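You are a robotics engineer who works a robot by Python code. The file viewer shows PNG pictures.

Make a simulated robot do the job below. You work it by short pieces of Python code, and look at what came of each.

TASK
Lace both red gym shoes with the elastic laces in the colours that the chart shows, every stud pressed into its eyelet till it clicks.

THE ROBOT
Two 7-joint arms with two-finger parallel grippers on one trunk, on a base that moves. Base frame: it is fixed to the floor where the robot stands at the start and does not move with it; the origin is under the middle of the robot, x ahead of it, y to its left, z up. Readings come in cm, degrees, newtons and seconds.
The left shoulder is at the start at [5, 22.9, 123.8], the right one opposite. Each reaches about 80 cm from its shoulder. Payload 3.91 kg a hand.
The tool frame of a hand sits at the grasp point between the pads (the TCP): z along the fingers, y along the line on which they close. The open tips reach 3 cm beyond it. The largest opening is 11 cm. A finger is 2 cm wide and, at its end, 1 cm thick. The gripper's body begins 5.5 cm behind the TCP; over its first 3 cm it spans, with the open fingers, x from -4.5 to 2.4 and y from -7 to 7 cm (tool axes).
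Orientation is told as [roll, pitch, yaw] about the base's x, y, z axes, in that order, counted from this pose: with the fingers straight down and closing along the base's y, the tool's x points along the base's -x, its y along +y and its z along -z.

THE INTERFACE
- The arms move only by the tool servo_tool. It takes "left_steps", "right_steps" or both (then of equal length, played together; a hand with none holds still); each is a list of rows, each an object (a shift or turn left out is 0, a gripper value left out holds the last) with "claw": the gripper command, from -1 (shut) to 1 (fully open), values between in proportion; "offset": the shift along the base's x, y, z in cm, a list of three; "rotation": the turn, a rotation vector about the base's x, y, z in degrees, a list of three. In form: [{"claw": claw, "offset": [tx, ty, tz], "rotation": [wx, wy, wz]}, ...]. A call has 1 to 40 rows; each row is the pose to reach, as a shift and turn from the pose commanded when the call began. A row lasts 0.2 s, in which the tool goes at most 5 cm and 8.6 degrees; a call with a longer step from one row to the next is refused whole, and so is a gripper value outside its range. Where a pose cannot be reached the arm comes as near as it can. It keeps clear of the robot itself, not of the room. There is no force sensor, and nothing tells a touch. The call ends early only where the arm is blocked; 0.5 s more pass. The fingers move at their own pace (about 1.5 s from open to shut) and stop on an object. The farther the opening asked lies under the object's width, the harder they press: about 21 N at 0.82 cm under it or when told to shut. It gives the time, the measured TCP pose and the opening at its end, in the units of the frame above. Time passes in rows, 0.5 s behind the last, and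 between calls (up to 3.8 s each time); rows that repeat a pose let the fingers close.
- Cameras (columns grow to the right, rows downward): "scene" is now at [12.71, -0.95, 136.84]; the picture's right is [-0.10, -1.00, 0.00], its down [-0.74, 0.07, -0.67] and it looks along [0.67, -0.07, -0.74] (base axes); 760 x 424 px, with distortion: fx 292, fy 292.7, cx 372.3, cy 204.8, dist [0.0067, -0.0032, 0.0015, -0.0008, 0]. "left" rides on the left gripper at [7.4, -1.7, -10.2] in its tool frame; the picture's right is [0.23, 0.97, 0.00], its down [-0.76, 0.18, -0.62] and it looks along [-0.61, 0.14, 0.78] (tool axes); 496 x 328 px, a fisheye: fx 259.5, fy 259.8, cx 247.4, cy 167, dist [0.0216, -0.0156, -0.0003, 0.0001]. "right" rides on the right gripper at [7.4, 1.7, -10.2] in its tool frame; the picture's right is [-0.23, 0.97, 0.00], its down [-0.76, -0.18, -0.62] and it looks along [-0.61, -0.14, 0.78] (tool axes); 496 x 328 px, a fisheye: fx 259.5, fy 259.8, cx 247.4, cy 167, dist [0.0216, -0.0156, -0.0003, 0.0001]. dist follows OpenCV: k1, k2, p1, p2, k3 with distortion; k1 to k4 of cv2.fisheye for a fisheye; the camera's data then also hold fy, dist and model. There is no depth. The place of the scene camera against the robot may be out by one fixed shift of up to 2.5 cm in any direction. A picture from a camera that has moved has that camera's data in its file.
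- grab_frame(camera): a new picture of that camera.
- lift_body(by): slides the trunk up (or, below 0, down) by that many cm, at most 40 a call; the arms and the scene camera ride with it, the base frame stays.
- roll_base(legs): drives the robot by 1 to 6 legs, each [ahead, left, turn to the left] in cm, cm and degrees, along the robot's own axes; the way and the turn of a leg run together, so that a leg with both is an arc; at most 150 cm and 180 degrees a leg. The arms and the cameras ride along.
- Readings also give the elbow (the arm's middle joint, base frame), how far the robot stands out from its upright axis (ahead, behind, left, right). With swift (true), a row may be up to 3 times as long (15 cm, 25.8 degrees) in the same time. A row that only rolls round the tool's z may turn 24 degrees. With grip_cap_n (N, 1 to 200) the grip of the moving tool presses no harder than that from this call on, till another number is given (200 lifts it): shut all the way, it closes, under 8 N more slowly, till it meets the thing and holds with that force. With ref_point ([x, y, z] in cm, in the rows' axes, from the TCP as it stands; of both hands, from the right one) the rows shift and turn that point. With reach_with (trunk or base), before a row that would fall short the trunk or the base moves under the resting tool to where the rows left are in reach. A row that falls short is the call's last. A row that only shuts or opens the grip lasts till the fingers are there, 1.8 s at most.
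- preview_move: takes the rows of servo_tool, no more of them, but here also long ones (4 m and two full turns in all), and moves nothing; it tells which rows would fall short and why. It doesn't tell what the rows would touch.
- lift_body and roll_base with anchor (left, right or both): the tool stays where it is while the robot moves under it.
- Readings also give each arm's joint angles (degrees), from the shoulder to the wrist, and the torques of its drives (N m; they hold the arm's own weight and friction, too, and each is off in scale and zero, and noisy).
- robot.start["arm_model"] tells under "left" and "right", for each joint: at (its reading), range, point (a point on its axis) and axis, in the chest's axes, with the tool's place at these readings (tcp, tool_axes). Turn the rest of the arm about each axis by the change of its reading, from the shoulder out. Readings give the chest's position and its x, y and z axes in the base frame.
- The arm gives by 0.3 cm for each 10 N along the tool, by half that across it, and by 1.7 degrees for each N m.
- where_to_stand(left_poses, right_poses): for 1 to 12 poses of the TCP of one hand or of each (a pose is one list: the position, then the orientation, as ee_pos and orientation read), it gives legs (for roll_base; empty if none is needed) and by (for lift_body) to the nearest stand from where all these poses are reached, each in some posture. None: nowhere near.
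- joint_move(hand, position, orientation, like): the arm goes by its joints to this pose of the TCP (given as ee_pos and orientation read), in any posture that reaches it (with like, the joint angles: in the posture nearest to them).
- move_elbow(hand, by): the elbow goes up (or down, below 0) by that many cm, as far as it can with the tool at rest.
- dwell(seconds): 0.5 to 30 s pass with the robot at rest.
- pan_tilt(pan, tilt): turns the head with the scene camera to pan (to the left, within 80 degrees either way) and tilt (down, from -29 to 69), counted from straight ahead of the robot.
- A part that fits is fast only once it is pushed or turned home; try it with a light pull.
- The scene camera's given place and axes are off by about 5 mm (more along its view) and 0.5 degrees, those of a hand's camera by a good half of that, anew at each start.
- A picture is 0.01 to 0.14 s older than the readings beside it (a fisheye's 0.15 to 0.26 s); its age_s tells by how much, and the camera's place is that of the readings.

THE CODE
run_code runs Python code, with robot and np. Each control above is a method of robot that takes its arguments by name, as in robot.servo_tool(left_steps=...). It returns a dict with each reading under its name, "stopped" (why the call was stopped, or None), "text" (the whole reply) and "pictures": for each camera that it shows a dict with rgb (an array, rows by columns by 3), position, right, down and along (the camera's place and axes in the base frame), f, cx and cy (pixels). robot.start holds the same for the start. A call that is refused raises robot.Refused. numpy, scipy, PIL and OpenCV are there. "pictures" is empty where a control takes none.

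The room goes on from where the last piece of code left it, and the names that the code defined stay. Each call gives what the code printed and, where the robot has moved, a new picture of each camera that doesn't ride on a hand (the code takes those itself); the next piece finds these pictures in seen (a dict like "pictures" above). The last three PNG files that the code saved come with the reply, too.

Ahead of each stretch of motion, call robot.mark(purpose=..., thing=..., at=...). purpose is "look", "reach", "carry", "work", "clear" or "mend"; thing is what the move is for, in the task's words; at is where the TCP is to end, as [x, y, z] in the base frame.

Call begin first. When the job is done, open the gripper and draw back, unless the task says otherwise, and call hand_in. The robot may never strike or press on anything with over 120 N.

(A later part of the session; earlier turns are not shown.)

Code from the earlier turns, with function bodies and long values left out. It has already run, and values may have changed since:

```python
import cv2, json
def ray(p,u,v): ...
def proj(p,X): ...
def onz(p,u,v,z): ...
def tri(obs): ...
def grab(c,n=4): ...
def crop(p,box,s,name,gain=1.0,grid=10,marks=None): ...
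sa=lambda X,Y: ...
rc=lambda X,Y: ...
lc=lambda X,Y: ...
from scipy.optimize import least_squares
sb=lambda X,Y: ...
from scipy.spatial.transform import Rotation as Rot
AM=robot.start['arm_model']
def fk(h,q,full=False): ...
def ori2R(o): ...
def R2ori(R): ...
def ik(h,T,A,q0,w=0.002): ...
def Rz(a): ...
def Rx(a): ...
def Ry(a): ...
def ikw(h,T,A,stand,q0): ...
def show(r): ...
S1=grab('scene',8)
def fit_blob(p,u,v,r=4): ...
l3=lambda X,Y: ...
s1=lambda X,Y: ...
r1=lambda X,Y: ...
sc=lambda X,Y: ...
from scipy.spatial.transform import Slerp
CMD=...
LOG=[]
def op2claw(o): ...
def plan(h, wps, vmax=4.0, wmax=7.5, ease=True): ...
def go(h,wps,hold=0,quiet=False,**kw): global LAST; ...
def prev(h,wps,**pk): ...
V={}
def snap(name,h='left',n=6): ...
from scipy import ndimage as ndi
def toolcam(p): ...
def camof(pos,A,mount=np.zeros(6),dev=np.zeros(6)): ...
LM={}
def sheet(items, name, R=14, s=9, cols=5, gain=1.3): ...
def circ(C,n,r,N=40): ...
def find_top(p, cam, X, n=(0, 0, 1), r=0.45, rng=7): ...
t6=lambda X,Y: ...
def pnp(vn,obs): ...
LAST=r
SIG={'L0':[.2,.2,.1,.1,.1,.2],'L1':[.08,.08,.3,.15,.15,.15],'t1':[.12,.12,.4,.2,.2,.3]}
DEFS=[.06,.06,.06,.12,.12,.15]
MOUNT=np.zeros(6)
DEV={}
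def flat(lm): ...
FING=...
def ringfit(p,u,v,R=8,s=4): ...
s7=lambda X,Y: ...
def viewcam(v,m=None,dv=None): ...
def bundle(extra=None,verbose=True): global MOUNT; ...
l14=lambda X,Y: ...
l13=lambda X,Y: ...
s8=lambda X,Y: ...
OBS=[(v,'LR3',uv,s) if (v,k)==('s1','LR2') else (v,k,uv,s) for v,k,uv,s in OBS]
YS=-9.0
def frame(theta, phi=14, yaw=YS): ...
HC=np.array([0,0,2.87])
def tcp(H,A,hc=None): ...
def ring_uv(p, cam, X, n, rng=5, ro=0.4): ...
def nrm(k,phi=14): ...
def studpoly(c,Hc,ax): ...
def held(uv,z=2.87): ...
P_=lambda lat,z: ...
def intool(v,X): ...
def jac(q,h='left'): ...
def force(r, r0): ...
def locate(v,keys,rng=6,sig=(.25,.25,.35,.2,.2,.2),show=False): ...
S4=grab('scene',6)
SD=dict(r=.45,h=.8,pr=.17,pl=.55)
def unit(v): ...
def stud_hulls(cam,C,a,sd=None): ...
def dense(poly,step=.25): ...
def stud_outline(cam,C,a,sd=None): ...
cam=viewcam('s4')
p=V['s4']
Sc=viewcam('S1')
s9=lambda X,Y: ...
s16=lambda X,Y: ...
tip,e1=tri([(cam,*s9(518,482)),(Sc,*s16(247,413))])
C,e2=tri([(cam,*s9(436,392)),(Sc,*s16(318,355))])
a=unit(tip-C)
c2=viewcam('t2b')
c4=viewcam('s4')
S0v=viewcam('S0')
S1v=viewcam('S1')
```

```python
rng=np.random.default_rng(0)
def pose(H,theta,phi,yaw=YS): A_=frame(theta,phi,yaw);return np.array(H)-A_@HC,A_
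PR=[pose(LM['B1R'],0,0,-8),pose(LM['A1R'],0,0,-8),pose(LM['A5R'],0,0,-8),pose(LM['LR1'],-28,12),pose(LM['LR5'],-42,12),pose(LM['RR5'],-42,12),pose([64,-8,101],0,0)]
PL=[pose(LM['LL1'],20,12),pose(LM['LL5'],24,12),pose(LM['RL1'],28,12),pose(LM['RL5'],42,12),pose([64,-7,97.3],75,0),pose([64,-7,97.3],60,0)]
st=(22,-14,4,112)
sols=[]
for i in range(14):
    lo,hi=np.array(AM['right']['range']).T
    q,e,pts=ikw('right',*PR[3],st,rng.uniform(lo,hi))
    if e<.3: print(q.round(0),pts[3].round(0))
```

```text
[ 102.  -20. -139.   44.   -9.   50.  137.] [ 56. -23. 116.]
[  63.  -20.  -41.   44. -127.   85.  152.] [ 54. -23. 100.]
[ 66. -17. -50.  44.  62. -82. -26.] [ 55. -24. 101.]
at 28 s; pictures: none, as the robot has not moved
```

```python
qL=np.array([110,30,-130,80,-65,75,-50.]);qR=np.array([105,0,-130,70,-60,70,130.])
# mirror check
T,A_=fk('left',qL);Mi=np.diag([1,-1,1.])
for sg in [(1,1,1,1,1,1,1),(1,1,-1,1,-1,1,-1),(1,1,-1,1,-1,1,1),(1,1,1,1,-1,1,1)]:
    print(sg,fk('right',qL*sg)[0],T)
PR=[('B1R',pose(LM['B1R'],0,0,-8)),('A1R',pose(LM['A1R'],0,0,-8)),('A5R',pose(LM['A5R'],0,0,-8)),('LR1',pose(LM['LR1'],-30,8)),('LR5',pose(LM['LR5'],-42,8)),('RR5',pose(LM['RR5'],-42,8)),('RR2',pose(LM['RR2'],-32,12)),('ho',pose([64,-8,101],0,0))]
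PL=[('LL1',pose(LM['LL1'],20,8)),('LL5',pose(LM['LL5'],24,8)),('RL2',pose(LM['RL2'],28,12)),('RL5',pose(LM['RL5'],30,12)),('ho',pose([64,-7,97.3],70,0))]
for st in [(22,-14,8,112),(23,-10,4,114),(24,-16,14,114)]:
    print(st)
    for n,(T,A_) in PR:
        q,e,pts=ikw('right',T,A_,st,qR);print('  R',n,q.round(0),round(e,2),pts[3].round(0))
    for n,(T,A_) in PL:
        q,e,pts=ikw('left',T,A_,st,qL);print('  L',n,q.round(0),round(e,2),pts[3].round(0),pts[5].round(0),'wall gap',round(37.3-.122*pts[3][0]-pts[3][1],1))
```

```text
(1, 1, 1, 1, 1, 1, 1) [ 51.57 -23.04 -22.19] [ 51.56  23.05 -22.18]
(1, 1, -1, 1, -1, 1, -1) [ 34.69 -54.15 -28.33] [ 51.56  23.05 -22.18]
(1, 1, -1, 1, -1, 1, 1) [ 34.7  -54.15 -28.32] [ 51.56  23.05 -22.18]
(1, 1, 1, 1, -1, 1, 1) [52.9  -4.53  5.41] [ 51.56  23.05 -22.18]
(22, -14, 8, 112)
  R B1R [ 114.   40. -144.  100.  -75.   51.  152.] 0.0 [ 56. -51. 121.]
  R A1R [ 112.   22. -142.   93.  -65.   48.  157.] 0.0 [ 59. -42. 121.]
  R A5R [ 119.   20. -144.  119.  -65.   41.  169.] 3.85 [ 58. -42. 125.]
  R LR1 [  97.   -5. -118.   59.  -47.   44.  156.] 0.0 [ 60. -27. 115.]
  R LR5 [ 108.   -2. -127.   86.  -44.   15.  165.] 0.0 [ 59. -29. 120.]
  R RR5 [ 117.   18. -136.  111.  -43.    7.  157.] 0.0 [ 58. -40. 124.]
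  R RR2 [ 106.   20. -123.   92.  -48.   35.  156.] 0.0 [ 60. -41. 119.]
  R ho [ 134.    6. -125.   92.  -42.   68.  169.] 0.0 [ 53. -34. 133.]
  L LL1 [  98.   31. -116.   61.  -51.   79.  -84.] 0.0 [ 49.  27. 115.] [ 77.  20. 107.] wall gap 4.0
  L LL5 [ 105.   46. -119.   85.  -51.   75.  -78.] 0.0 [ 43.  33. 117.] [ 69.  22. 109.] wall gap -1.4
  L RL2 [  96.   26. -112.   74.  -47.   72.  -69.] 0.0 [ 50.  25. 114.] [ 75.   9. 106.] wall gap 6.1
  L RL5 [ 100.   36. -114.   92.  -48.   66.  -64.] 0.0 [ 47.  30. 116.] [ 69.  11. 107.] wall gap 2.0
  L ho [ 82.  44. -92.  95. -26.  55. -85.] 0.0 [ 44.  32. 109.] [ 67.  13. 105.] wall gap -0.5
(23, -10, 4, 114)
  R B1R [ 111.   40. -144.   98.  -76.   49.  147.] 0.0 [ 54. -50. 121.]
  R A1R [ 109.   22. -143.   92.  -67.   47.  154.] 0.0 [ 58. -41. 122.]
  R A5R [ 114.   25. -144.  120.  -74.   41.  169.] 3.65 [ 57. -43. 124.]
  R LR1 [  96.   -3. -119.   64.  -49.   42.  154.] 0.0 [ 60. -27. 116.]
  R LR5 [ 107.   -1. -128.   90.  -44.   12.  162.] 0.0 [ 59. -29. 122.]
  R RR5 [ 113.   21. -136.  113.  -47.    8.  153.] 0.0 [ 58. -40. 124.]
  R RR2 [ 103.   21. -123.   94.  -49.   35.  152.] 0.0 [ 59. -40. 120.]
  R ho [ 133.    8. -124.   98.  -47.   65.  169.] 0.0 [ 53. -34. 134.]
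  L LL1 [  98.   36. -118.   73.  -53.   72.  -77.] 0.0 [ 51.  32. 117.] [ 77.  20. 107.] wall gap -0.6
  L LL5 [ 106.   50. -122.   94.  -54.   68.  -71.] 0.0 [ 45.  37. 119.] [ 69.  22. 109.] wall gap -5.6
  L RL2 [  96.   28. -114.   81.  -49.   65.  -63.] 0.0 [ 54.  28. 116.] [ 75.   9. 106.] wall gap 2.6
  L RL5 [ 100.   37. -116.   98.  -51.   59.  -57.] 0.0 [ 51.  32. 117.] [ 69.  11. 107.] wall gap -1.2
  L ho [ 79.  46. -93. 101. -29.  47. -83.] 0.0 [ 48.  36. 110.] [ 67.  13. 105.] wall gap -4.0
(24, -16, 14, 114)
  R B1R [ 113.   49. -144.  109.  -86.   51.  164.] 0.0 [ 59. -54. 121.]
  R A1R [ 112.   28. -144.  101.  -74.   45.  169.] 0.04 [ 63. -44. 123.]
  R A5R [ 114.   26. -144.  120.  -66.   41.  169.] 5.78 [ 63. -43. 124.]
  R LR1 [  99.   -0. -123.   68.  -49.   36.  163.] 0.0 [ 64. -28. 118.]
  R LR5 [ 112.   -4. -136.   92.  -33.    4.  163.] 0.0 [ 62. -27. 124.]
  R RR5 [ 120.   15. -144.  117.  -30.   -5.  149.] 0.0 [ 62. -37. 128.]
  R RR2 [ 110.   22. -132.  100.  -49.   24.  162.] 0.0 [ 64. -40. 123.]
  R ho [ 142.    3. -135.  100.  -33.   57.  169.] 0.0 [ 54. -32. 138.]
  L LL1 [  94.   25. -115.   57.  -52.   80.  -88.] 0.0 [ 49.  25. 115.] [ 77.  20. 107.] wall gap 6.0
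  L LL5 [ 101.   41. -118.   82.  -52.   75.  -82.] 0.0 [ 42.  32. 118.] [ 69.  22. 109.] wall gap 0.5
  L RL2 [  93.   21. -112.   71.  -48.   72.  -72.] 0.0 [ 50.  24. 115.] [ 75.   9. 106.] wall gap 7.6
  L RL5 [  97.   31. -114.   89.  -49.   67.  -67.] 0.0 [ 46.  28. 117.] [ 69.  11. 107.] wall gap 3.5
  L ho [ 80.  39. -92.  92. -27.  58. -87.] 0.0 [ 43.  31. 109.] [ 67.  13. 105.] wall gap 1.2
at 28 s; pictures: none, as the robot has not moved
```

```python
def colmap(p,col):
    a=p['rgb'].astype(float)+4;R,G,B=a[...,0],a[...,1],a[...,2]
    if col=='green': return (G-R)/(G+R)
    if col=='blue': return (B-R)/(B+R)
    if col=='yellow': return (G-B)/(G+B)
    if col=='orange': return (G-B)/(G+B)
    if col=='white': return np.log(np.minimum(np.minimum(R,G),B))
def sdist(poly,pts):
    e=np.roll(poly,-1,0)-poly;n=np.stack([e[:,1],-e[:,0]],1);n/=np.linalg.norm(n,axis=1)[:,None]+1e-9
    if np.sum(n*(poly-poly.mean(0)))<0: n=-n
    return ((pts[:,None,:]-poly[None])*n[None]).sum(2).max(1)
def fit_pts(views,C0,a0,sd=None,prior=None,free=()):
    # views: (cam, head outline points, pin outline points, top rim points)
    sd=dict(sd or SD);a0=unit(a0);b1=unit(np.cross(a0,[0.1,0.2,1]));b2=np.cross(a0,b1)
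    def un(x):
        s=dict(sd)
        for i,k in enumerate(free): s[k]=sd[k]+x[5+i]
        return C0+x[:3],unit(a0+b1*x[3]+b2*x[4]),s
    def f(x):
        C,a,s=un(x);res=[x[:3]/1.0,x[3:5]/1.0,x[5:]/.1]
        for cam,hp,pp,w in views:
            h,p_=stud_hulls(cam,C,a,s)
            if len(hp): res.append(sdist(h.astype(float),np.array(hp))/w)
            if len(pp): res.append(sdist(p_.astype(float),np.array(pp))/w)
        if prior: res.append(prior(C,a))
        return np.concatenate(res)
    r=least_squares(f,np.zeros(5+len(free)),diff_step=None,x_scale=1,jac=lambda x:np.array([(f(x+d)-f(x-d))/.01 for d in np.eye(len(x))*.005]).T,loss='soft_l1');return (*un(r.x),np.sqrt(np.mean(r.fun**2)))
def contour(p,col,uv,R=14,s=6,frac=.5,bg=None):
    m=colmap(p,col);W=(2*R+1)*s;u,v=uv
    M_=np.array([[1/s,0,u-(W/2-.5)/s],[0,1/s,v-(W/2-.5)/s]])
    a=cv2.warpAffine(m.astype(np.float32),M_,(W,W),flags=cv2.INTER_CUBIC|cv2.WARP_INVERSE_MAP)
    hi=np.percentile(a[W//2-2*s:W//2+2*s,W//2-2*s:W//2+2*s],60);lo=np.median(a) if bg is None else bg
    lab,n=ndi.label(a>lo+(hi-lo)*frac);mm=(lab==lab[W//2,W//2]).astype(np.uint8)
    c=max(cv2.findContours(mm,cv2.RETR_EXTERNAL,cv2.CHAIN_APPROX_NONE)[0],key=len)[:,0].astype(float)
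    return ((c-(W/2-.5))/s+[u,v])[::3]
def split(cam,pts,C,a,tol=1.6):
    h,p_=stud_hulls(cam,C,a);dh=sdist(h.astype(float),pts);dp=sdist(p_.astype(float),pts)
    return pts[(np.abs(dh)<tol)&(dp>dh+1)],pts[(np.abs(dp)<tol)&(dh>dp+1)]
cam=viewcam('s4');p=V['s4']
pts=contour(p,'green',proj(cam,C)[0]);hp,pp=split(cam,pts,C,a)
ps=contour(S4,'green',proj(Sc,C)[0],R=9,bg=-.1);hs,pps=split(Sc,ps,C,a,1.0)
C1,a1,sd1,e=fit_pts([(cam,hp,pp,.3),(Sc,hs,pps,.6)],C,a,free=('r','h','pr','pl'));print(C1,a1,sd1,e)
sheet([(p,'hand',proj(cam,C1)[0],stud_outline(cam,C1,a1,sd1)),(p,'pts',proj(cam,C1)[0],[hp,pp]),(S4,'scene',proj(Sc,C1)[0],stud_outline(Sc,C1,a1,sd1)),(S4,'pts',proj(Sc,C1)[0],[hs,pps])],'a.png',R=16,s=14,cols=2,gain=1.5)
st=(15.1,-20.7,-11.7,112.75);q0=np.array(LAST['left_joint angles'])
N=unit([.22,.27,.94])
for sgn in (1,-1):
    z=-N;x=unit(sgn*a1-z*(sgn*a1@z));A_=np.array([x,np.cross(z,x),z]).T
    q=q0.copy();q[6]+=(-120 if sgn==1 else 50)
    q,e,pts_=ikw('left',C1-z*2.6,A_,st,q);print(sgn,R2ori(A_),q.round(0),e,pts_[3])
```

```text
[72.39 -1.38 86.83] [-0.61  0.68 -0.39] {'r': np.float64(0.44259929011712207), 'h': np.float64(0.7493250715108118), 'pr': np.float64(0.17972295972882577), 'pl': np.float64(0.7446331955933705)} 0.7839622815550029
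1 [-19.56  -5.67 -54.7 ] [  80.   55.  -84.   90.  -90.   82. -169.] 8.042412163665169 [ 48.44  20.44 109.71]
-1 [ 19.56   5.67 125.3 ] [  96.   47. -112.   68.  -59.   79.  -30.] 0.0004819585417231711 [ 50.9   17.22 114.37]
at 28 s; pictures: a.png
```

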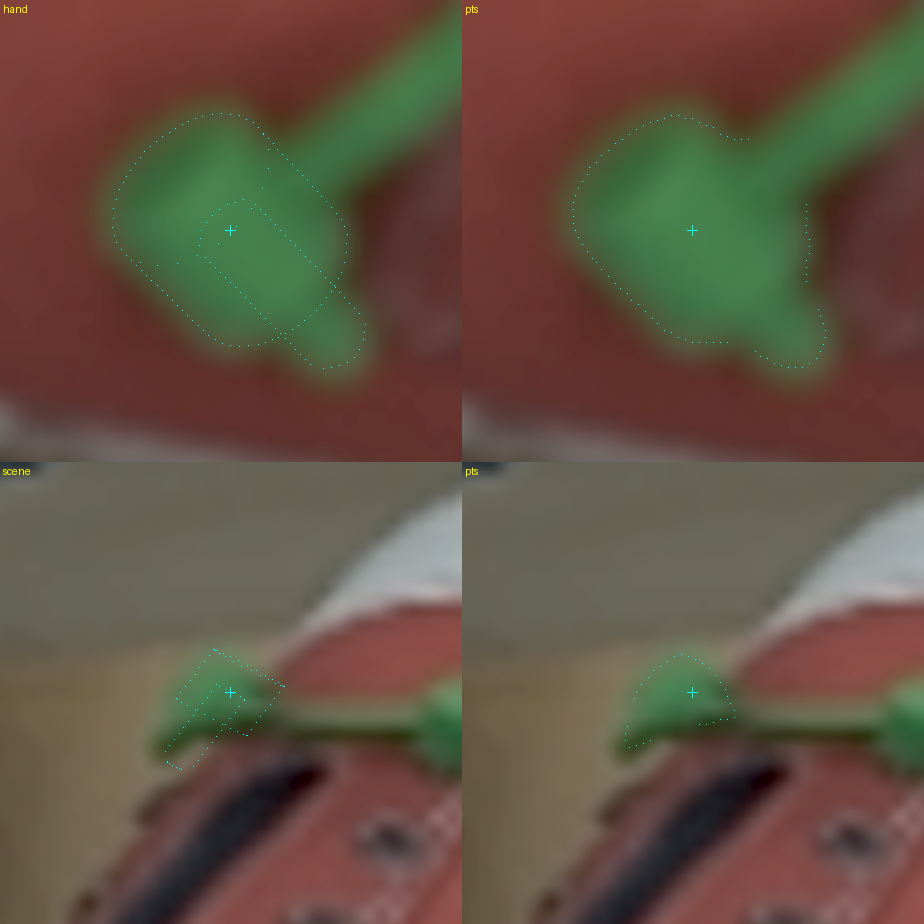

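```python
N=-frame(24,13)[:,2];a=unit([-.69,.72,-.1]);C=np.array([72.39,-1.33,86.8])
def lying_frame(N,a,beta,side=-1):
    u=unit(-a+N*(a@N));w=N*np.cos(np.radians(beta))+u*np.sin(np.radians(beta));z=-w
    x=unit(side*a-z*(side*a@z));return np.array([x,np.cross(z,x),z]).T
AG=lying_frame(N,a,5);print(R2ori(AG))
TG=C-AG@[-1.12,0,2.62]
w=[(TG-AG@[0,0,2.2],AG,2.6,.8)]
prev('left',w)
robot.mark(purpose='reach',thing='green lace, left stud',at=TG.tolist())
go('left',w,hold=2)
p=snap('s5');cam=viewcam('s5')
crop(p,(180,60,340,180),9,'a.png',1.5,marks=np.vstack([proj(cam,[LM[s+'%d'%i] for i in range(1,4) for s in['RR','RL']]),proj(cam,[C,C+a*.95])]));crop(p,(0,0,496,328),2,'b.png',1.5,grid=20)
```

```text
[ 26.49   0.9  131.37]
every row is in reach
t 29.9 rows 11 stop None pos [74.77, -0.62, 91.18] err [0.07 0.08 0.05] [-0.22 -0.05  0.13] open 2.67 q [97.4, 39.2, -118.1, 51.7, -46.7, 88.2, -31.9] chest z 112.63
at 30 s; pictures: scene, a.png, b.png
```

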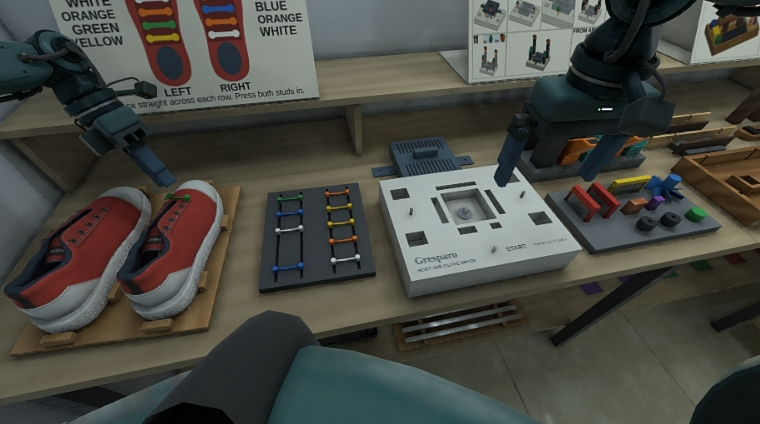

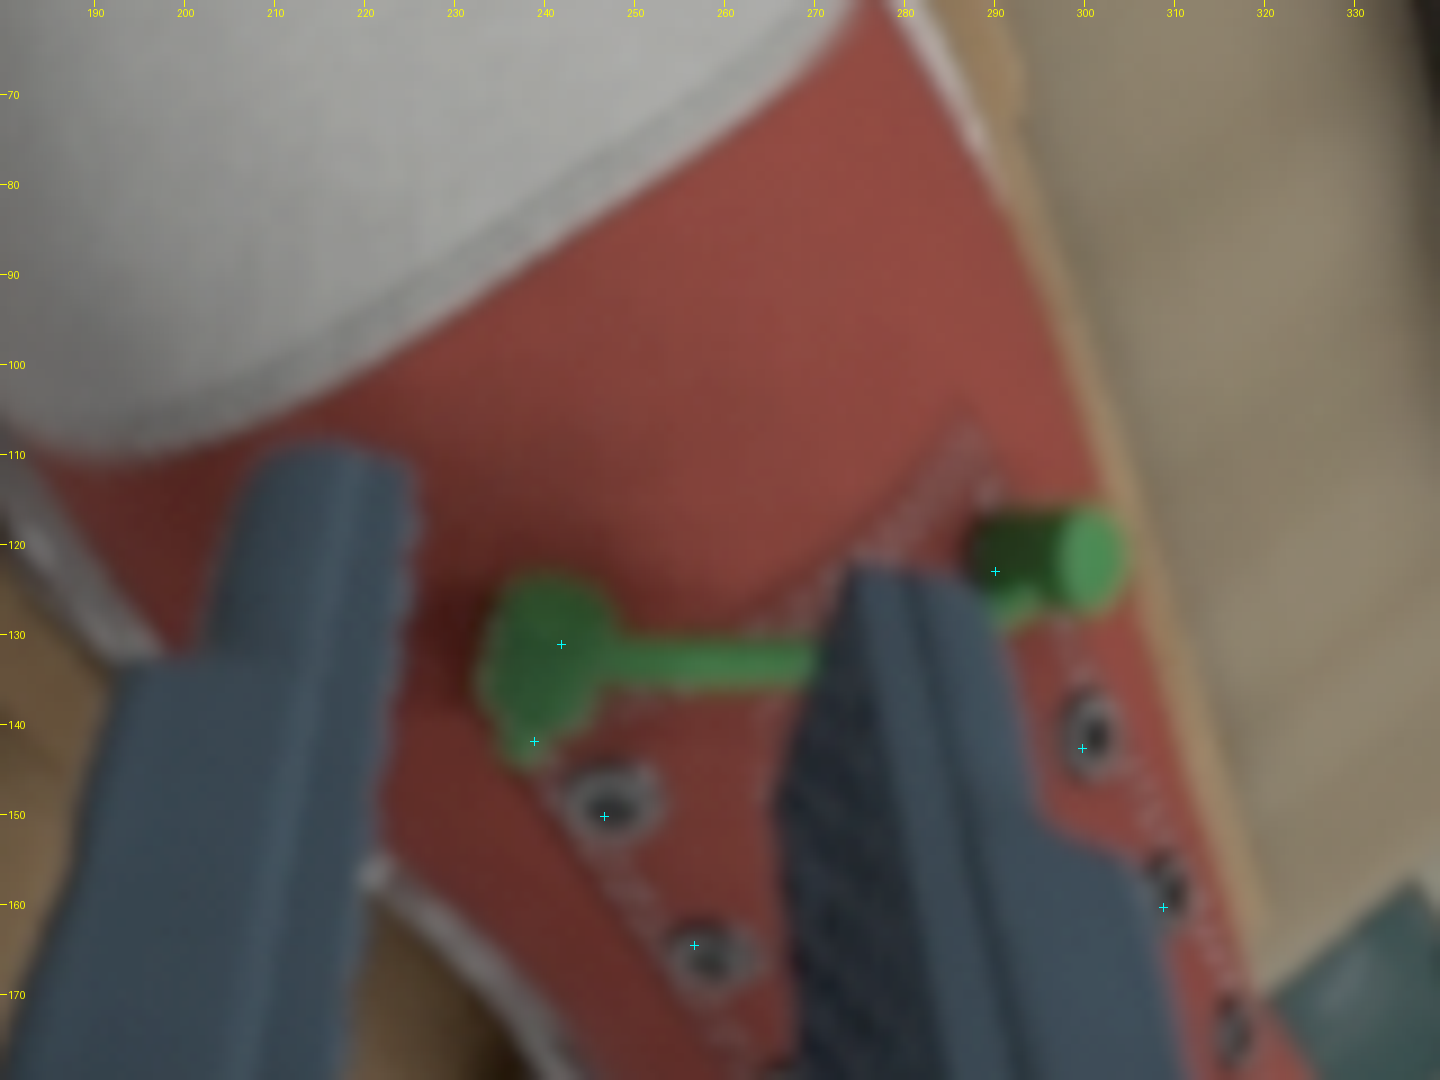

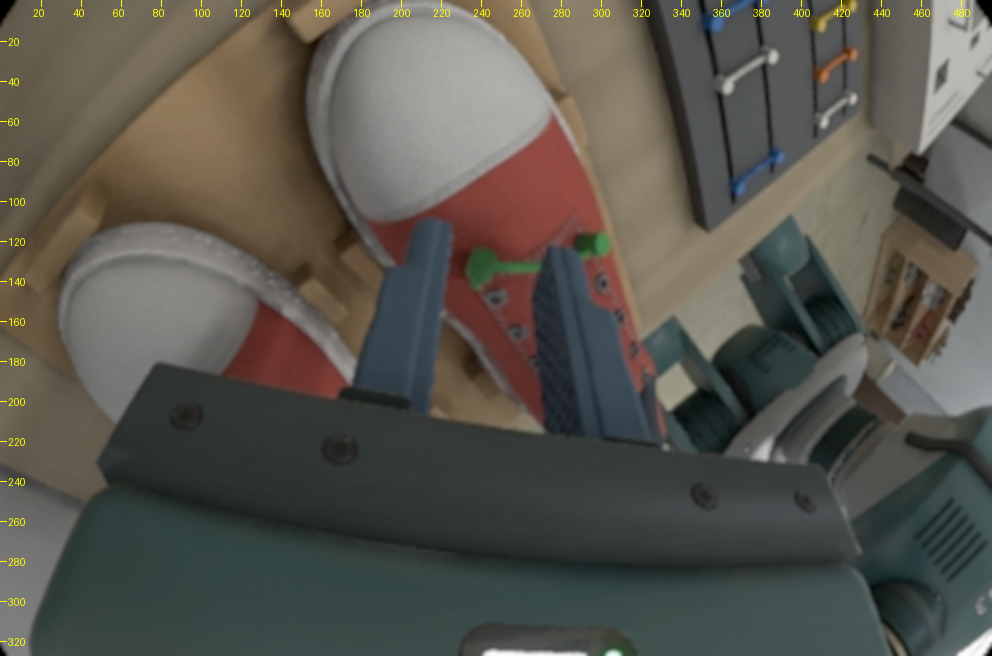

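```python
EPOCH={}   # view -> {shoe letter: key of its shift}
SHIFT={}
CEN={'R':np.array([66.6,-2,87.5]),'L':np.array([68.8,11.5,87.7])}
def moved(X,s,d):
    return (np.array(X)-CEN[s])@Rot.from_rotvec(np.radians(d[3:])).as_matrix().T+CEN[s]+d[:3]
CUR={'R':None,'L':None}
def eye(k):
    e=CUR[k[0]];return LM[k].copy() if e is None else moved(LM[k],k[0],SHIFT[e])
def bundle(extra=None,verbose=True,last=4):
    global MOUNT
    vs=sorted({o[0] for o in OBS});ks=sorted({o[1] for o in OBS});es=sorted(SHIFT)
    by={v:[o for o in OBS if o[0]==v] for v in vs};ki={k:i for i,k in enumerate(ks)}
    idx={v:[ki[o[1]] for o in by[v]] for v in vs};uvs={v:np.array([o[2] for o in by[v]]) for v in vs};sg={v:np.array([o[3] for o in by[v]])[:,None] for v in vs}
    msk={v:{s:np.array([o[1][0]==s for o in by[v]]) for s in 'RL'} for v in vs}
    L0_=np.array([LM[k] for k in ks]);n1=6+6*len(vs);n0=n1+6*len(es)
    def vres(x,i,v):
        L=x[n0:].reshape(-1,3)[idx[v]].copy()
        for s,e in EPOCH.get(v,{}).items():
            if e is not None and msk[v][s].any(): j=es.index(e);L[msk[v][s]]=moved(L[msk[v][s]],s,x[n1+6*j:n1+6*j+6])
        return (proj(viewcam(v,x[:6],x[6+6*i:12+6*i]),L)-uvs[v])
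    def f(x):
        m=x[:6];L=x[n0:].reshape(-1,3);res=[m/np.array([.25,.25,.25,.4,.4,.4])]
        for i,v in enumerate(vs):
            res.append(x[6+6*i:12+6*i]/np.array(SIG.get(v,DEFS)));res.append((vres(x,i,v)/sg[v]).ravel())
        res.append((x[n1:n0].reshape(-1,6)/np.array([.2,.25,.04,.4,.1,.8])).ravel())
        c=camof(np.zeros(3),np.eye(3),m)
        res.append(((proj(c,[a[0] for a in FING])-np.array([a[1] for a in FING]))/np.array([a[2] for a in FING])[:,None]).ravel())
        res.append((L-L0_).ravel()/3)
        if extra: res.append(extra({k:L[i] for k,i in ki.items()}))
        return np.concatenate(res)
    x0=np.concatenate([MOUNT]+[DEV.get(v,np.zeros(6)) for v in vs]+[SHIFT[e] for e in es]+[L0_.ravel()])
    r=least_squares(f,x0,loss='soft_l1',f_scale=2,max_nfev=8);x=r.x
    MOUNT=x[:6].copy()
    for i,v in enumerate(vs): DEV[v]=x[6+6*i:12+6*i].copy()
    for j,e in enumerate(es): SHIFT[e]=x[n1+6*j:n1+6*j+6].copy()
    for k,i in ki.items(): LM[k]=x[n0+3*i:n0+3*i+3].copy()
    if verbose:
        print('mount',MOUNT,'rms',np.sqrt(np.mean(r.fun**2)).round(2),SHIFT)
        order=[v for v in V if v in vs]
        for v in order[-last:]: print(v,DEV[v],'maxres',np.abs(vres(x,vs.index(v),v)).max().round(2))
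SHIFT['R1']=np.array([0,-.2,0,0,0,0.]);CUR['R']='R1'
def addobs(v,keys,rng=4,sig=.3,sheetname=None):
    global OBS
    EPOCH[v]=dict(CUR);p=V[v];cam=viewcam(v);its=[]
    OBS=[o for o in OBS if not(o[0]==v and o[1] in keys)]
    for k in keys:
        if k[0] in 'AB': uv,s,_=find_top(p,cam,LM[k],rng=rng)
        else: uv,s=ring_uv(p,cam,eye(k),nrm(k),rng=rng)
        OBS.append((v,k,uv,sig));its.append((p,'%s %s %.2f'%(v,k,s),uv))
    return its
its=addobs('s4',['RR2','RR3','RR4','RR5','RL1','RL2','RL3','LR1','LR2','LR3'])+addobs('s5',['RL1','RL2','RR2','RR4'])+addobs('s5',['A3R','A3L','A5R','A5L'],rng=3,sig=.5)
sheet(its,'a.png',R=9,s=10,cols=6,gain=1.5)
bundle(flat)
for k in['RR1','RL1','RL2','RL3']: print(k,eye(k))
c4=viewcam('s4');c5=viewcam('s5')
C,e=tri([(c4,*s9(436,392)),(c5,180+545/9-.5,60+655/9-.5)]);print(C,e)
vw=[]
for v,c_ in(('s4',c4),('s5',c5)):
    pts=contour(V[v],'green',proj(c_,C)[0]);vw.append((c_,*split(c_,pts,C,a),.3))
C1,a1,sd1,e=fit_pts(vw,C,a,free=('r','h','pr','pl'));print(C1,a1,sd1,e)
sheet([(V[v],v,proj(c_,C1)[0],stud_outline(c_,C1,a1,sd1)) for v,c_ in(('s4',c4),('s5',c5))],'b.png',R=16,s=18,cols=2,gain=1.5)
print(intool('s5',C1),AG.T@a1)
```

```text
mount [ 0.11 -0.05 -0.05 -0.2   0.22 -0.72] rms 0.37 {'R1': array([ 0.1 , -0.18,  0.  ,  0.03,  0.  , -0.41])}
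s2 [ 0.06 -0.12 -0.04  0.01 -0.03  0.02] maxres 0.16
s3 [-0.07 -0.05  0.05  0.01 -0.    0.12] maxres 0.25
s4 [ 0.02  0.09  0.    0.02 -0.02 -0.05] maxres 0.13
s5 [ 0.02 -0.07  0.   -0.03 -0.    0.04] maxres 0.56
RR1 [70.07 -4.47 86.98]
RL1 [70.72 -0.82 86.76]
RL2 [68.84 -0.47 87.12]
RL3 [66.98 -0.23 87.55]
[72.43 -1.28 86.77] [0.03, 0.03]
[72.41 -1.28 86.81] [-0.69  0.7  -0.17] {'r': np.float64(0.4375626205307691), 'h': np.float64(0.7439234077978589), 'pr': np.float64(0.18523655217308727), 'pl': np.float64(0.6152122933023713)} 1.0731388143716136
[-1.21 -0.07  4.77] [-0.99 -0.02  0.16]
at 30 s; pictures: a.png, b.png
```

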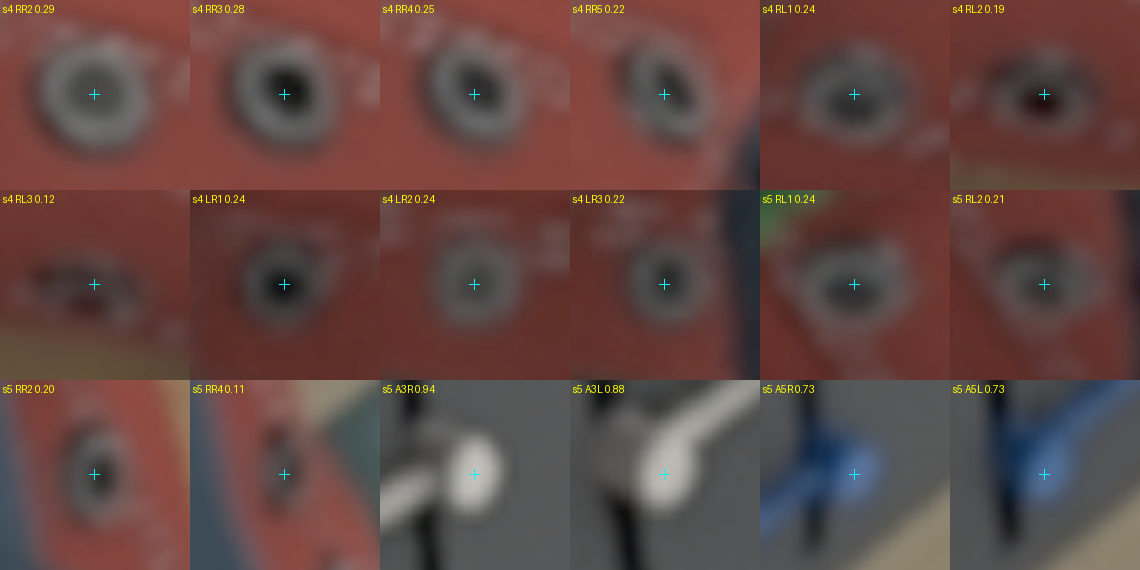

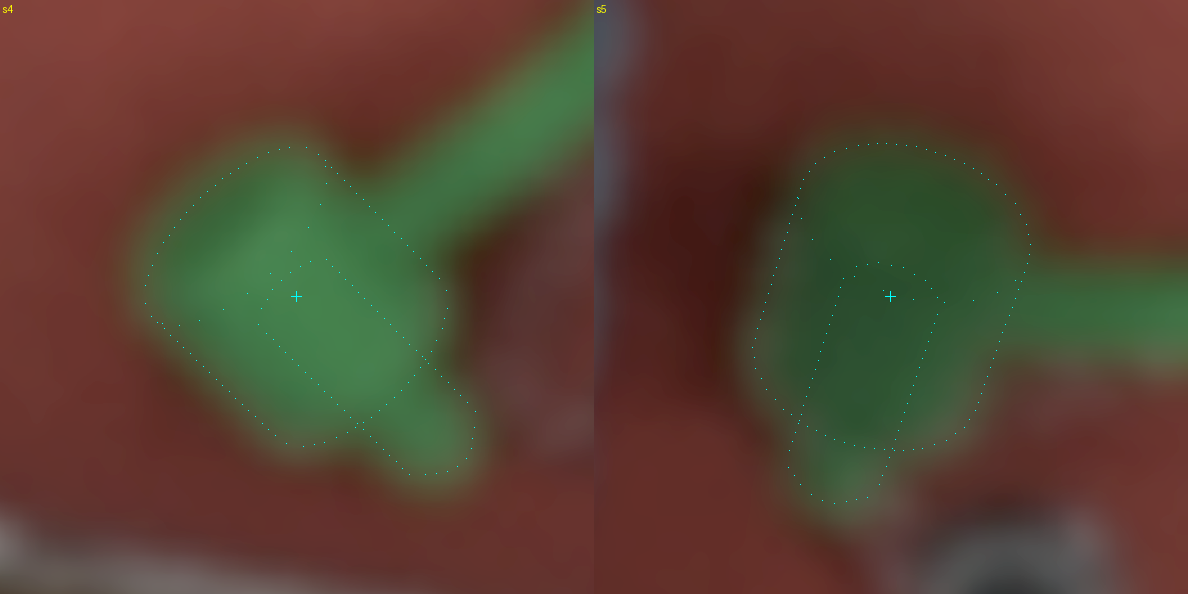

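```python
SD=dict(r=.45,h=.8,pr=.19,pl=.6)
T5=CMD['left'][0].copy();Ct=intool('s5',C1)
TG=T5+AG@(Ct-[-1.13,0,2.65])
robot.mark(purpose='reach',thing='green lace, left stud',at=TG.tolist())
go('left',[(TG+AG@[.3,0,-.8],AG,1.9),(TG+AG@[.25,0,-.05],AG,1.8,.15),(TG,AG,1.8)],hold=1)
p=snap('s6')
go('left',[(TG,AG,0)],hold=2)
p2=snap('s7');S7=grab('scene',6)
c=camof(np.zeros(3),np.eye(3),MOUNT);o=stud_outline(c,[-1.13,0,2.65],AG.T@a1)
sheet([(p,'open',(248,146),o),(p2,'shut',(248,146),o)],'a.png',R=36,s=9,cols=2,gain=1.7);crop(S7,(150,175,210,225),16,'c.png',1.4)
```

```text
t 31.2 rows 5 stop None pos [74.07, -1.31, 89.33] err [ 0.07 -0.06  0.13] [-0.31 -0.4   0.14] open 1.9 q [96.0, 40.1, -118.0, 54.9, -47.4, 84.9, -31.0] chest z 112.63
t 32.2 rows 3 stop None pos [74.1, -1.06, 89.11] err [ 0.1   0.19 -0.09] [-0.15  0.02  0.23] open 0.73 q [95.9, 40.0, -118.1, 54.5, -47.4, 85.3, -30.9] chest z 112.63
at 32 s; pictures: scene, a.png, c.png
```

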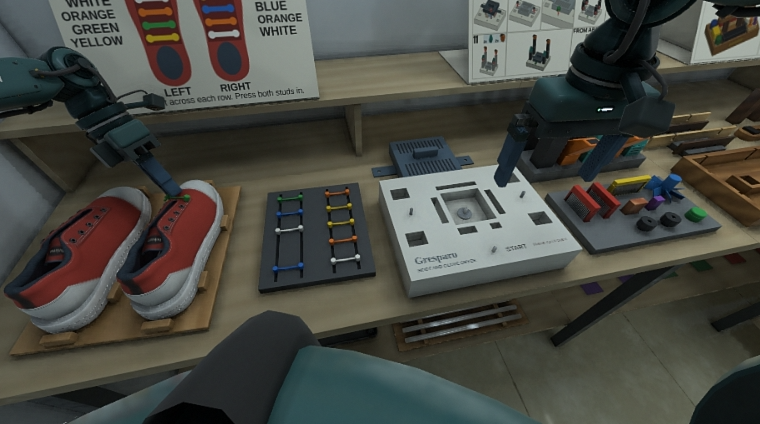

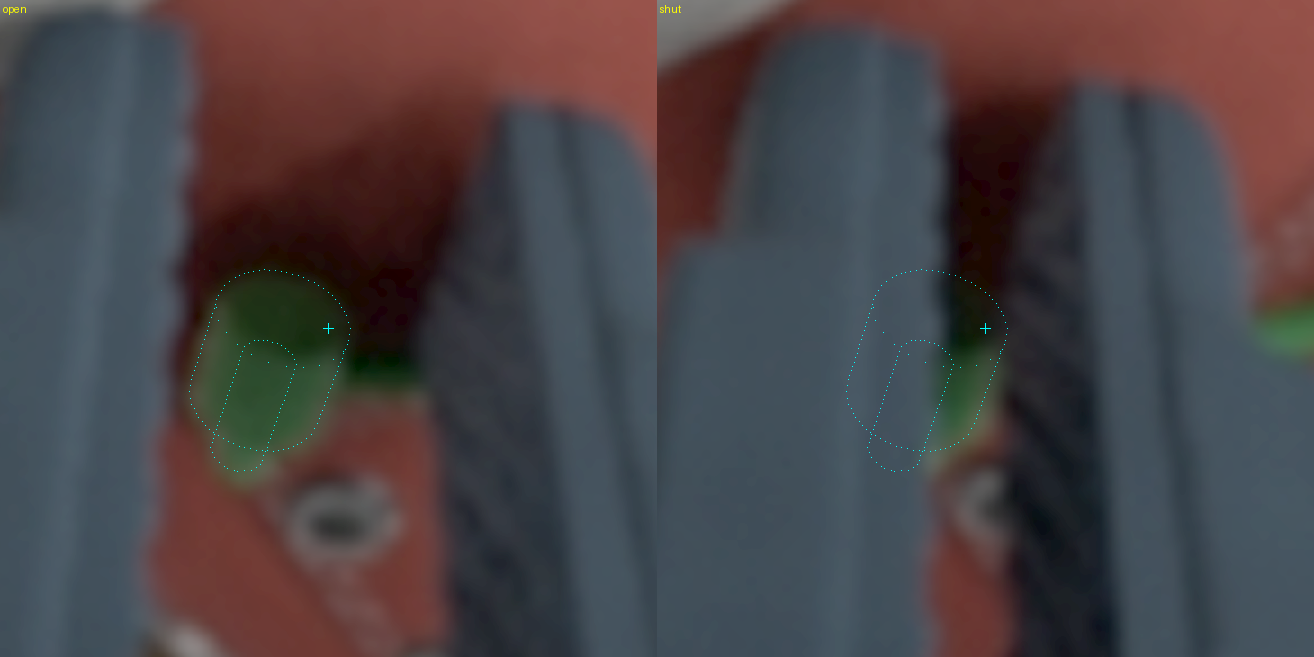

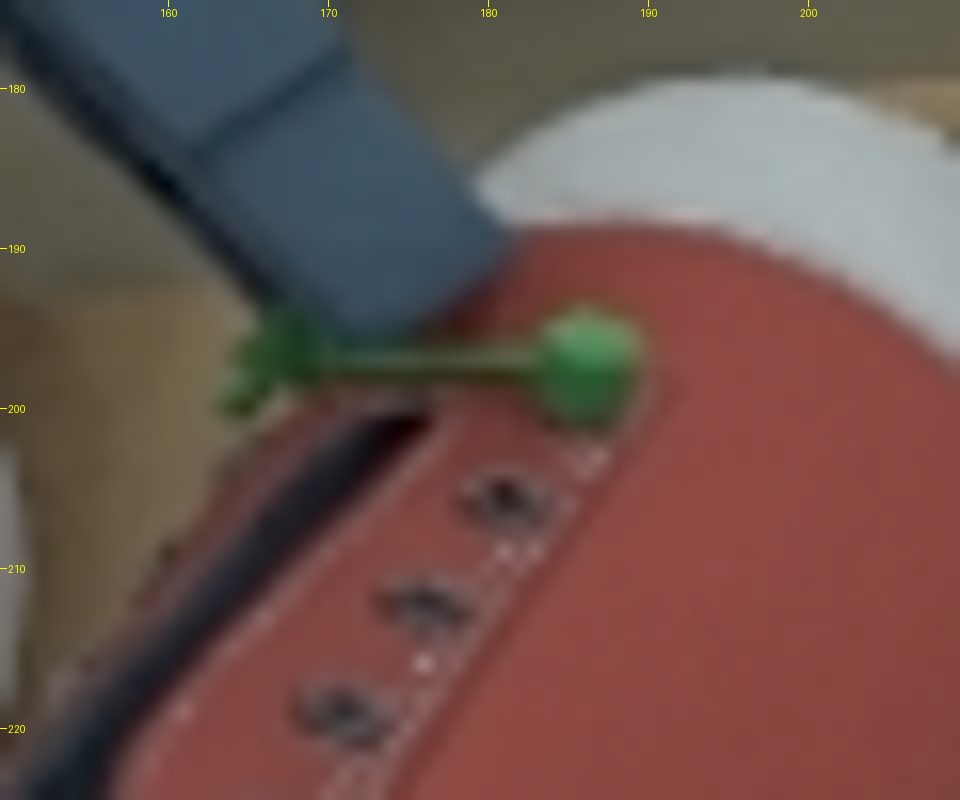

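```python
ST=(15.1,-20.7,-11.7,112.75)
def simpath(q,poses,h='left',st=None):
    x,y,th,z=st or ST;B=Rz(th);q=np.array(q,float);out=[];lo,hi=np.array(AM[h]['range']).T
    for T,A_ in poses:
        Tb=B.T@(np.array(T)-[x,y,z]);Ab=B.T@A_
        for it in range(4):
            t,a_=fk(h,q);e=np.r_[(Tb-t)/100,Rot.from_matrix(Ab@a_.T).as_rotvec()];J=jac(q,h)
            free=np.ones(7)
            for k in range(2):
                dq=np.degrees((J*free).T@np.linalg.solve((J*free)@(J*free).T+1e-6*np.eye(6),e));bad=(q+dq<lo+2)|(q+dq>hi-2)
                if not bad.any(): break
                free[bad]=0
            q=np.clip(q+dq,lo+2,hi-2)
        t,a_,pts=fk(h,q,True);out.append((q.copy(),B@pts[3]+[x,y,z],B@pts[5]+[x,y,z],np.linalg.norm(t-Tb)))
    return out
def rows2poses(rows,p0,A0): return [(p0+np.array(r['offset']),Rot.from_rotvec(np.radians(r['rotation'])).as_matrix()@A0) for r in rows]
for i in range(len(LOG)-1):
    a0,b0=LOG[i],LOG[i+1]
    if np.linalg.norm(a0[1][0]-b0[1][0])<2.5: continue
    sl=Slerp([0,1],Rot.from_matrix([a0[1][1],b0[1][1]]))
    o=simpath(a0[4],[(a0[1][0]+(b0[1][0]-a0[1][0])*t,sl(t).as_matrix()) for t in np.linspace(0,1,12)])
    print(i,o[-1][0].round(0),b0[4],o[-1][1].round(0))
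def ins_frame(n_frame,lean,side,spin=0):
    # n_frame: crosswise frame of the eyelet. Hand closes across the shoe and leans heel-ward by lean from the eyelet's axis.
    n=-n_frame[:,2];hh=n_frame[:,1];hh=Rot.from_rotvec(n*np.radians(spin)).as_matrix()@hh
    w=n*np.cos(np.radians(lean))+hh*np.sin(np.radians(lean));x=side*(hh*np.cos(np.radians(lean))-n*np.sin(np.radians(lean)))
    return np.array([x,np.cross(-w,x),-w]).T
at=unit(AG.T@a1);at[1]=0;at=unit(at);tipt=np.array([-1.13,0,2.65])+at*1.0
FE=frame(28,13);n=-FE[:,2];E=eye('RL1')
AI=ins_frame(FE,63,-1);print(R2ori(AI),np.degrees(np.arccos(-(AI@at)@n)))
tip0=CMD['left'][0]+AG@tipt
sl=Slerp([0,1],Rot.from_matrix([AG,AI]))
tips=[tip0+N*.8]+[(tip0+N*.8)*(1-t)+(E+n*.5)*t for t in np.linspace(0,1,10)[1:]]
As=[AG]+[sl(t).as_matrix() for t in np.linspace(0,1,10)[1:]]
W=[(tp-A_@tipt,A_,None) for tp,A_ in zip(tips,As)]
rows,end=plan('left',W)
for q,el,wr,e in simpath(LAST['left_joint angles'],rows2poses(rows,*CMD['left'][:2]))[::2]: print(q.round(0),el.round(0),wr.round(0),round(e,2),'gap',round(37.3-.122*el[0]-el[1]-7,1))
print([round(float(np.linalg.norm(w[0]+w[1]@[-1.13,.45,2.65]-(eye('RR1')+nrm('RR1')*.42+FE[:,0]*-.3))),2) for w in W])
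prev('left',W)
```

```text
0 [ 114.   11. -137.   98.  -66.   48.  -19.] [106.6, 17.3, -127.8, 98.1, -76.2, 56.5, -14.7] [ 54.  -0. 124.]
1 [ 104.   17. -129.   98.  -79.   54.  -14.] [103.8, 17.7, -128.6, 97.7, -79.2, 55.0, -14.2] [ 55.   2. 119.]
3 [ 110.   20. -125.  101.  -74.   61.  -16.] [110.2, 20.5, -124.3, 100.8, -74.1, 61.2, -15.7] [ 54.   4. 122.]
4 [ 119.   48. -128.   93.  -71.   74.  -50.] [115.8, 49.3, -123.0, 92.7, -73.6, 77.0, -49.5] [ 48.  18. 122.]
6 [ 105.   21. -128.   71.  -76.   94.  -50.] [104.3, 21.4, -127.8, 71.2, -75.9, 94.6, -49.3] [ 55.   4. 119.]
13 [ 106.   46. -118.   74.  -65.   84.  -65.] [105.4, 46.5, -117.2, 74.0, -66.2, 84.6, -64.9] [ 51.  17. 118.]
14 [  97.   40. -117.   52.  -48.   89.  -32.] [97.4, 39.2, -118.1, 51.7, -46.7, 88.2, -31.9] [ 53.  14. 115.]
[  37.74   41.64 -154.96] 17.53283566758811
[  96.   40. -118.   54.  -47.   86.  -31.] [ 53.  14. 115.] [ 80.   5. 107.] 0.0 gap 10.0
[  99.   47. -118.   64.  -48.   77.  -24.] [ 51.  17. 115.] [ 78.   7. 107.] 0.0 gap 7.1
[ 101.   53. -119.   73.  -50.   68.  -17.] [ 49.  20. 116.] [ 75.   8. 107.] 0.0 gap 4.6
[ 103.   58. -120.   81.  -54.   59.  -10.] [ 47.  22. 116.] [ 73.   9. 107.] 0.0 gap 2.5
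[ 105.   63. -121.   89.  -59.   49.   -2.] [ 45.  24. 116.] [ 70.  10. 107.] 0.0 gap 0.8
[ 107.   68. -124.   96.  -66.   40.    9.] [ 43.  26. 116.] [ 67.  10. 106.] 0.0 gap -0.5
[ 110.   71. -128.  103.  -78.   31.   24.] [ 41.  27. 115.] [ 64.  10. 105.] 0.0 gap -1.5
[ 112.   74. -132.  109. -100.   25.   47.] [ 40.  28. 115.] [ 61.   9. 104.] 0.0 gap -2.2
[ 108.   77. -130.  115. -129.   24.   77.] [ 39.  28. 114.] [ 59.   9. 103.] 0.0 gap -2.7
[  99.   79. -123.  119. -155.   30.  103.] [ 38.  29. 113.] [ 56.   7. 101.] 0.0 gap -3.0
[3.92, 3.94, 3.96, 3.98, 4.0, 4.03, 4.05, 4.06, 4.08, 4.09]
every row is in reach
at 32 s; pictures: scene
```

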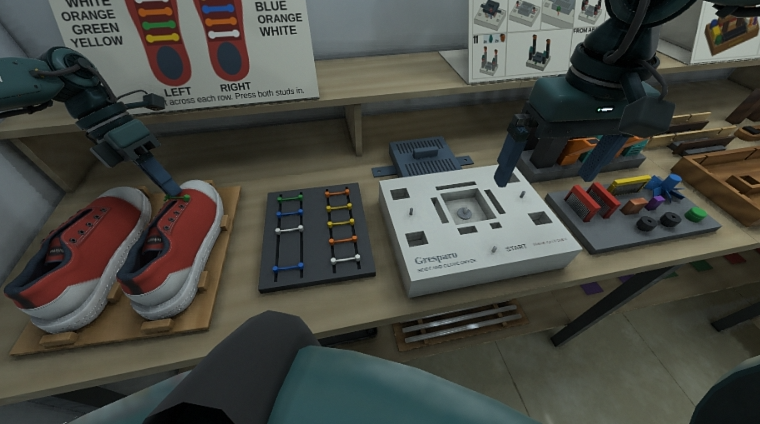

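```python
def gap(el): return 37.3-.122*el[0]-el[1]-7
def pathW(AI,E,n,h_end=.3):
    sl=Slerp([0,1],Rot.from_matrix([AG,AI]));ts=np.linspace(0,1,10)[1:]
    tips=[tip0+N*.5]+[(tip0+N*.5)*(1-t)+(E+n*h_end)*t for t in ts];As=[AG]+[sl(t).as_matrix() for t in ts]
    return [(tp-A_@tipt,A_,None) for tp,A_ in zip(tips,As)]
for spin in [0,15,25]:
    AI=ins_frame(FE,63,-1,spin);W=pathW(AI,E,n);rows,end=plan('left',W)
    for st in [ST,(15.1,-20.7,-11.7,122),(17.5,-28,-11.7,112.75),(16,-27,-20,112.75)]:
        q0,e,_=ikw('left',*CMD['left'][:2],st,LAST['left_joint angles'])
        o=simpath(q0,rows2poses(rows,*CMD['left'][:2]),st=st);q,el,wr,e2=o[-1]
        print(spin,st,q0.round(0),round(e,2),q.round(0),el.round(0),wr.round(0),'gap',round(min(gap(x[1]) for x in o),1))
```

```text
0 (15.1, -20.7, -11.7, 112.75) [  96.   40. -118.   55.  -48.   85.  -31.] 0.0 [  98.   79. -122.  120. -155.   30.  104.] [ 38.  29. 113.] [ 56.   7. 101.] gap -2.9
0 (15.1, -20.7, -11.7, 122) [  84.   35. -118.   45.  -47.   79.  -38.] 0.0 [  14.   66.  -39.  110. -157.   31.   80.] [ 35.  27. 109.] [ 56.   7. 101.] gap -1.9
0 (17.5, -28, -11.7, 112.75) [  98.   51. -120.   61.  -50.   86.  -35.] 0.0 [ 106.   94. -128.  119. -137.   22.   77.] [ 33.  24. 111.] [ 56.   7. 101.] gap 2.4
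0 (16, -27, -20, 112.75) [ 101.   62. -121.   66.  -53.   86.  -33.] 0.0 [ 109.  108. -128.  122. -131.   26.   66.] [ 32.  23. 109.] [ 56.   7. 101.] gap 2.9
15 (15.1, -20.7, -11.7, 112.75) [  96.   40. -118.   55.  -48.   85.  -31.] 0.0 [ 108.   70. -130.  121. -148.   48.  114.] [ 42.  26. 115.] [ 57.   3. 103.] gap -1.3
15 (15.1, -20.7, -11.7, 122) [  84.   35. -118.   45.  -47.   79.  -38.] 0.0 [  22.   62.  -44.  113. -160.   53.   90.] [ 37.  25. 108.] [ 57.   3. 103.] gap -0.2
15 (17.5, -28, -11.7, 112.75) [  98.   51. -120.   61.  -50.   86.  -35.] 0.0 [ 109.   88. -129.  123. -143.   42.   95.] [ 36.  23. 112.] [ 57.   3. 103.] gap 2.8
15 (16, -27, -20, 112.75) [ 101.   62. -121.   66.  -53.   86.  -33.] 0.0 [ 111.  102. -128.  126. -142.   45.   89.] [ 35.  23. 110.] [ 57.   3. 103.] gap 3.0
25 (15.1, -20.7, -11.7, 112.75) [  96.   40. -118.   55.  -48.   85.  -31.] 0.0 [ 113.   62. -135.  120. -140.   56.  121.] [ 45.  24. 118.] [ 58.   0. 104.] gap 0.4
25 (15.1, -20.7, -11.7, 122) [  84.   35. -118.   45.  -47.   79.  -38.] 0.0 [  92.   59. -128.  112. -156.   53.  130.] [ 47.  22. 121.] [ 58.   0. 104.] gap 1.7
25 (17.5, -28, -11.7, 112.75) [  98.   51. -120.   61.  -50.   86.  -35.] 0.0 [ 111.   81. -130.  124. -141.   54.  104.] [ 39.  22. 114.] [ 58.   0. 104.] gap 3.4
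25 (16, -27, -20, 112.75) [ 101.   62. -121.   66.  -53.   86.  -33.] 0.0 [ 111.   95. -127.  126. -141.   58.   99.] [ 38.  22. 111.] [ 58.   0. 104.] gap 3.3
at 32 s; pictures: none, as the robot has not moved
```

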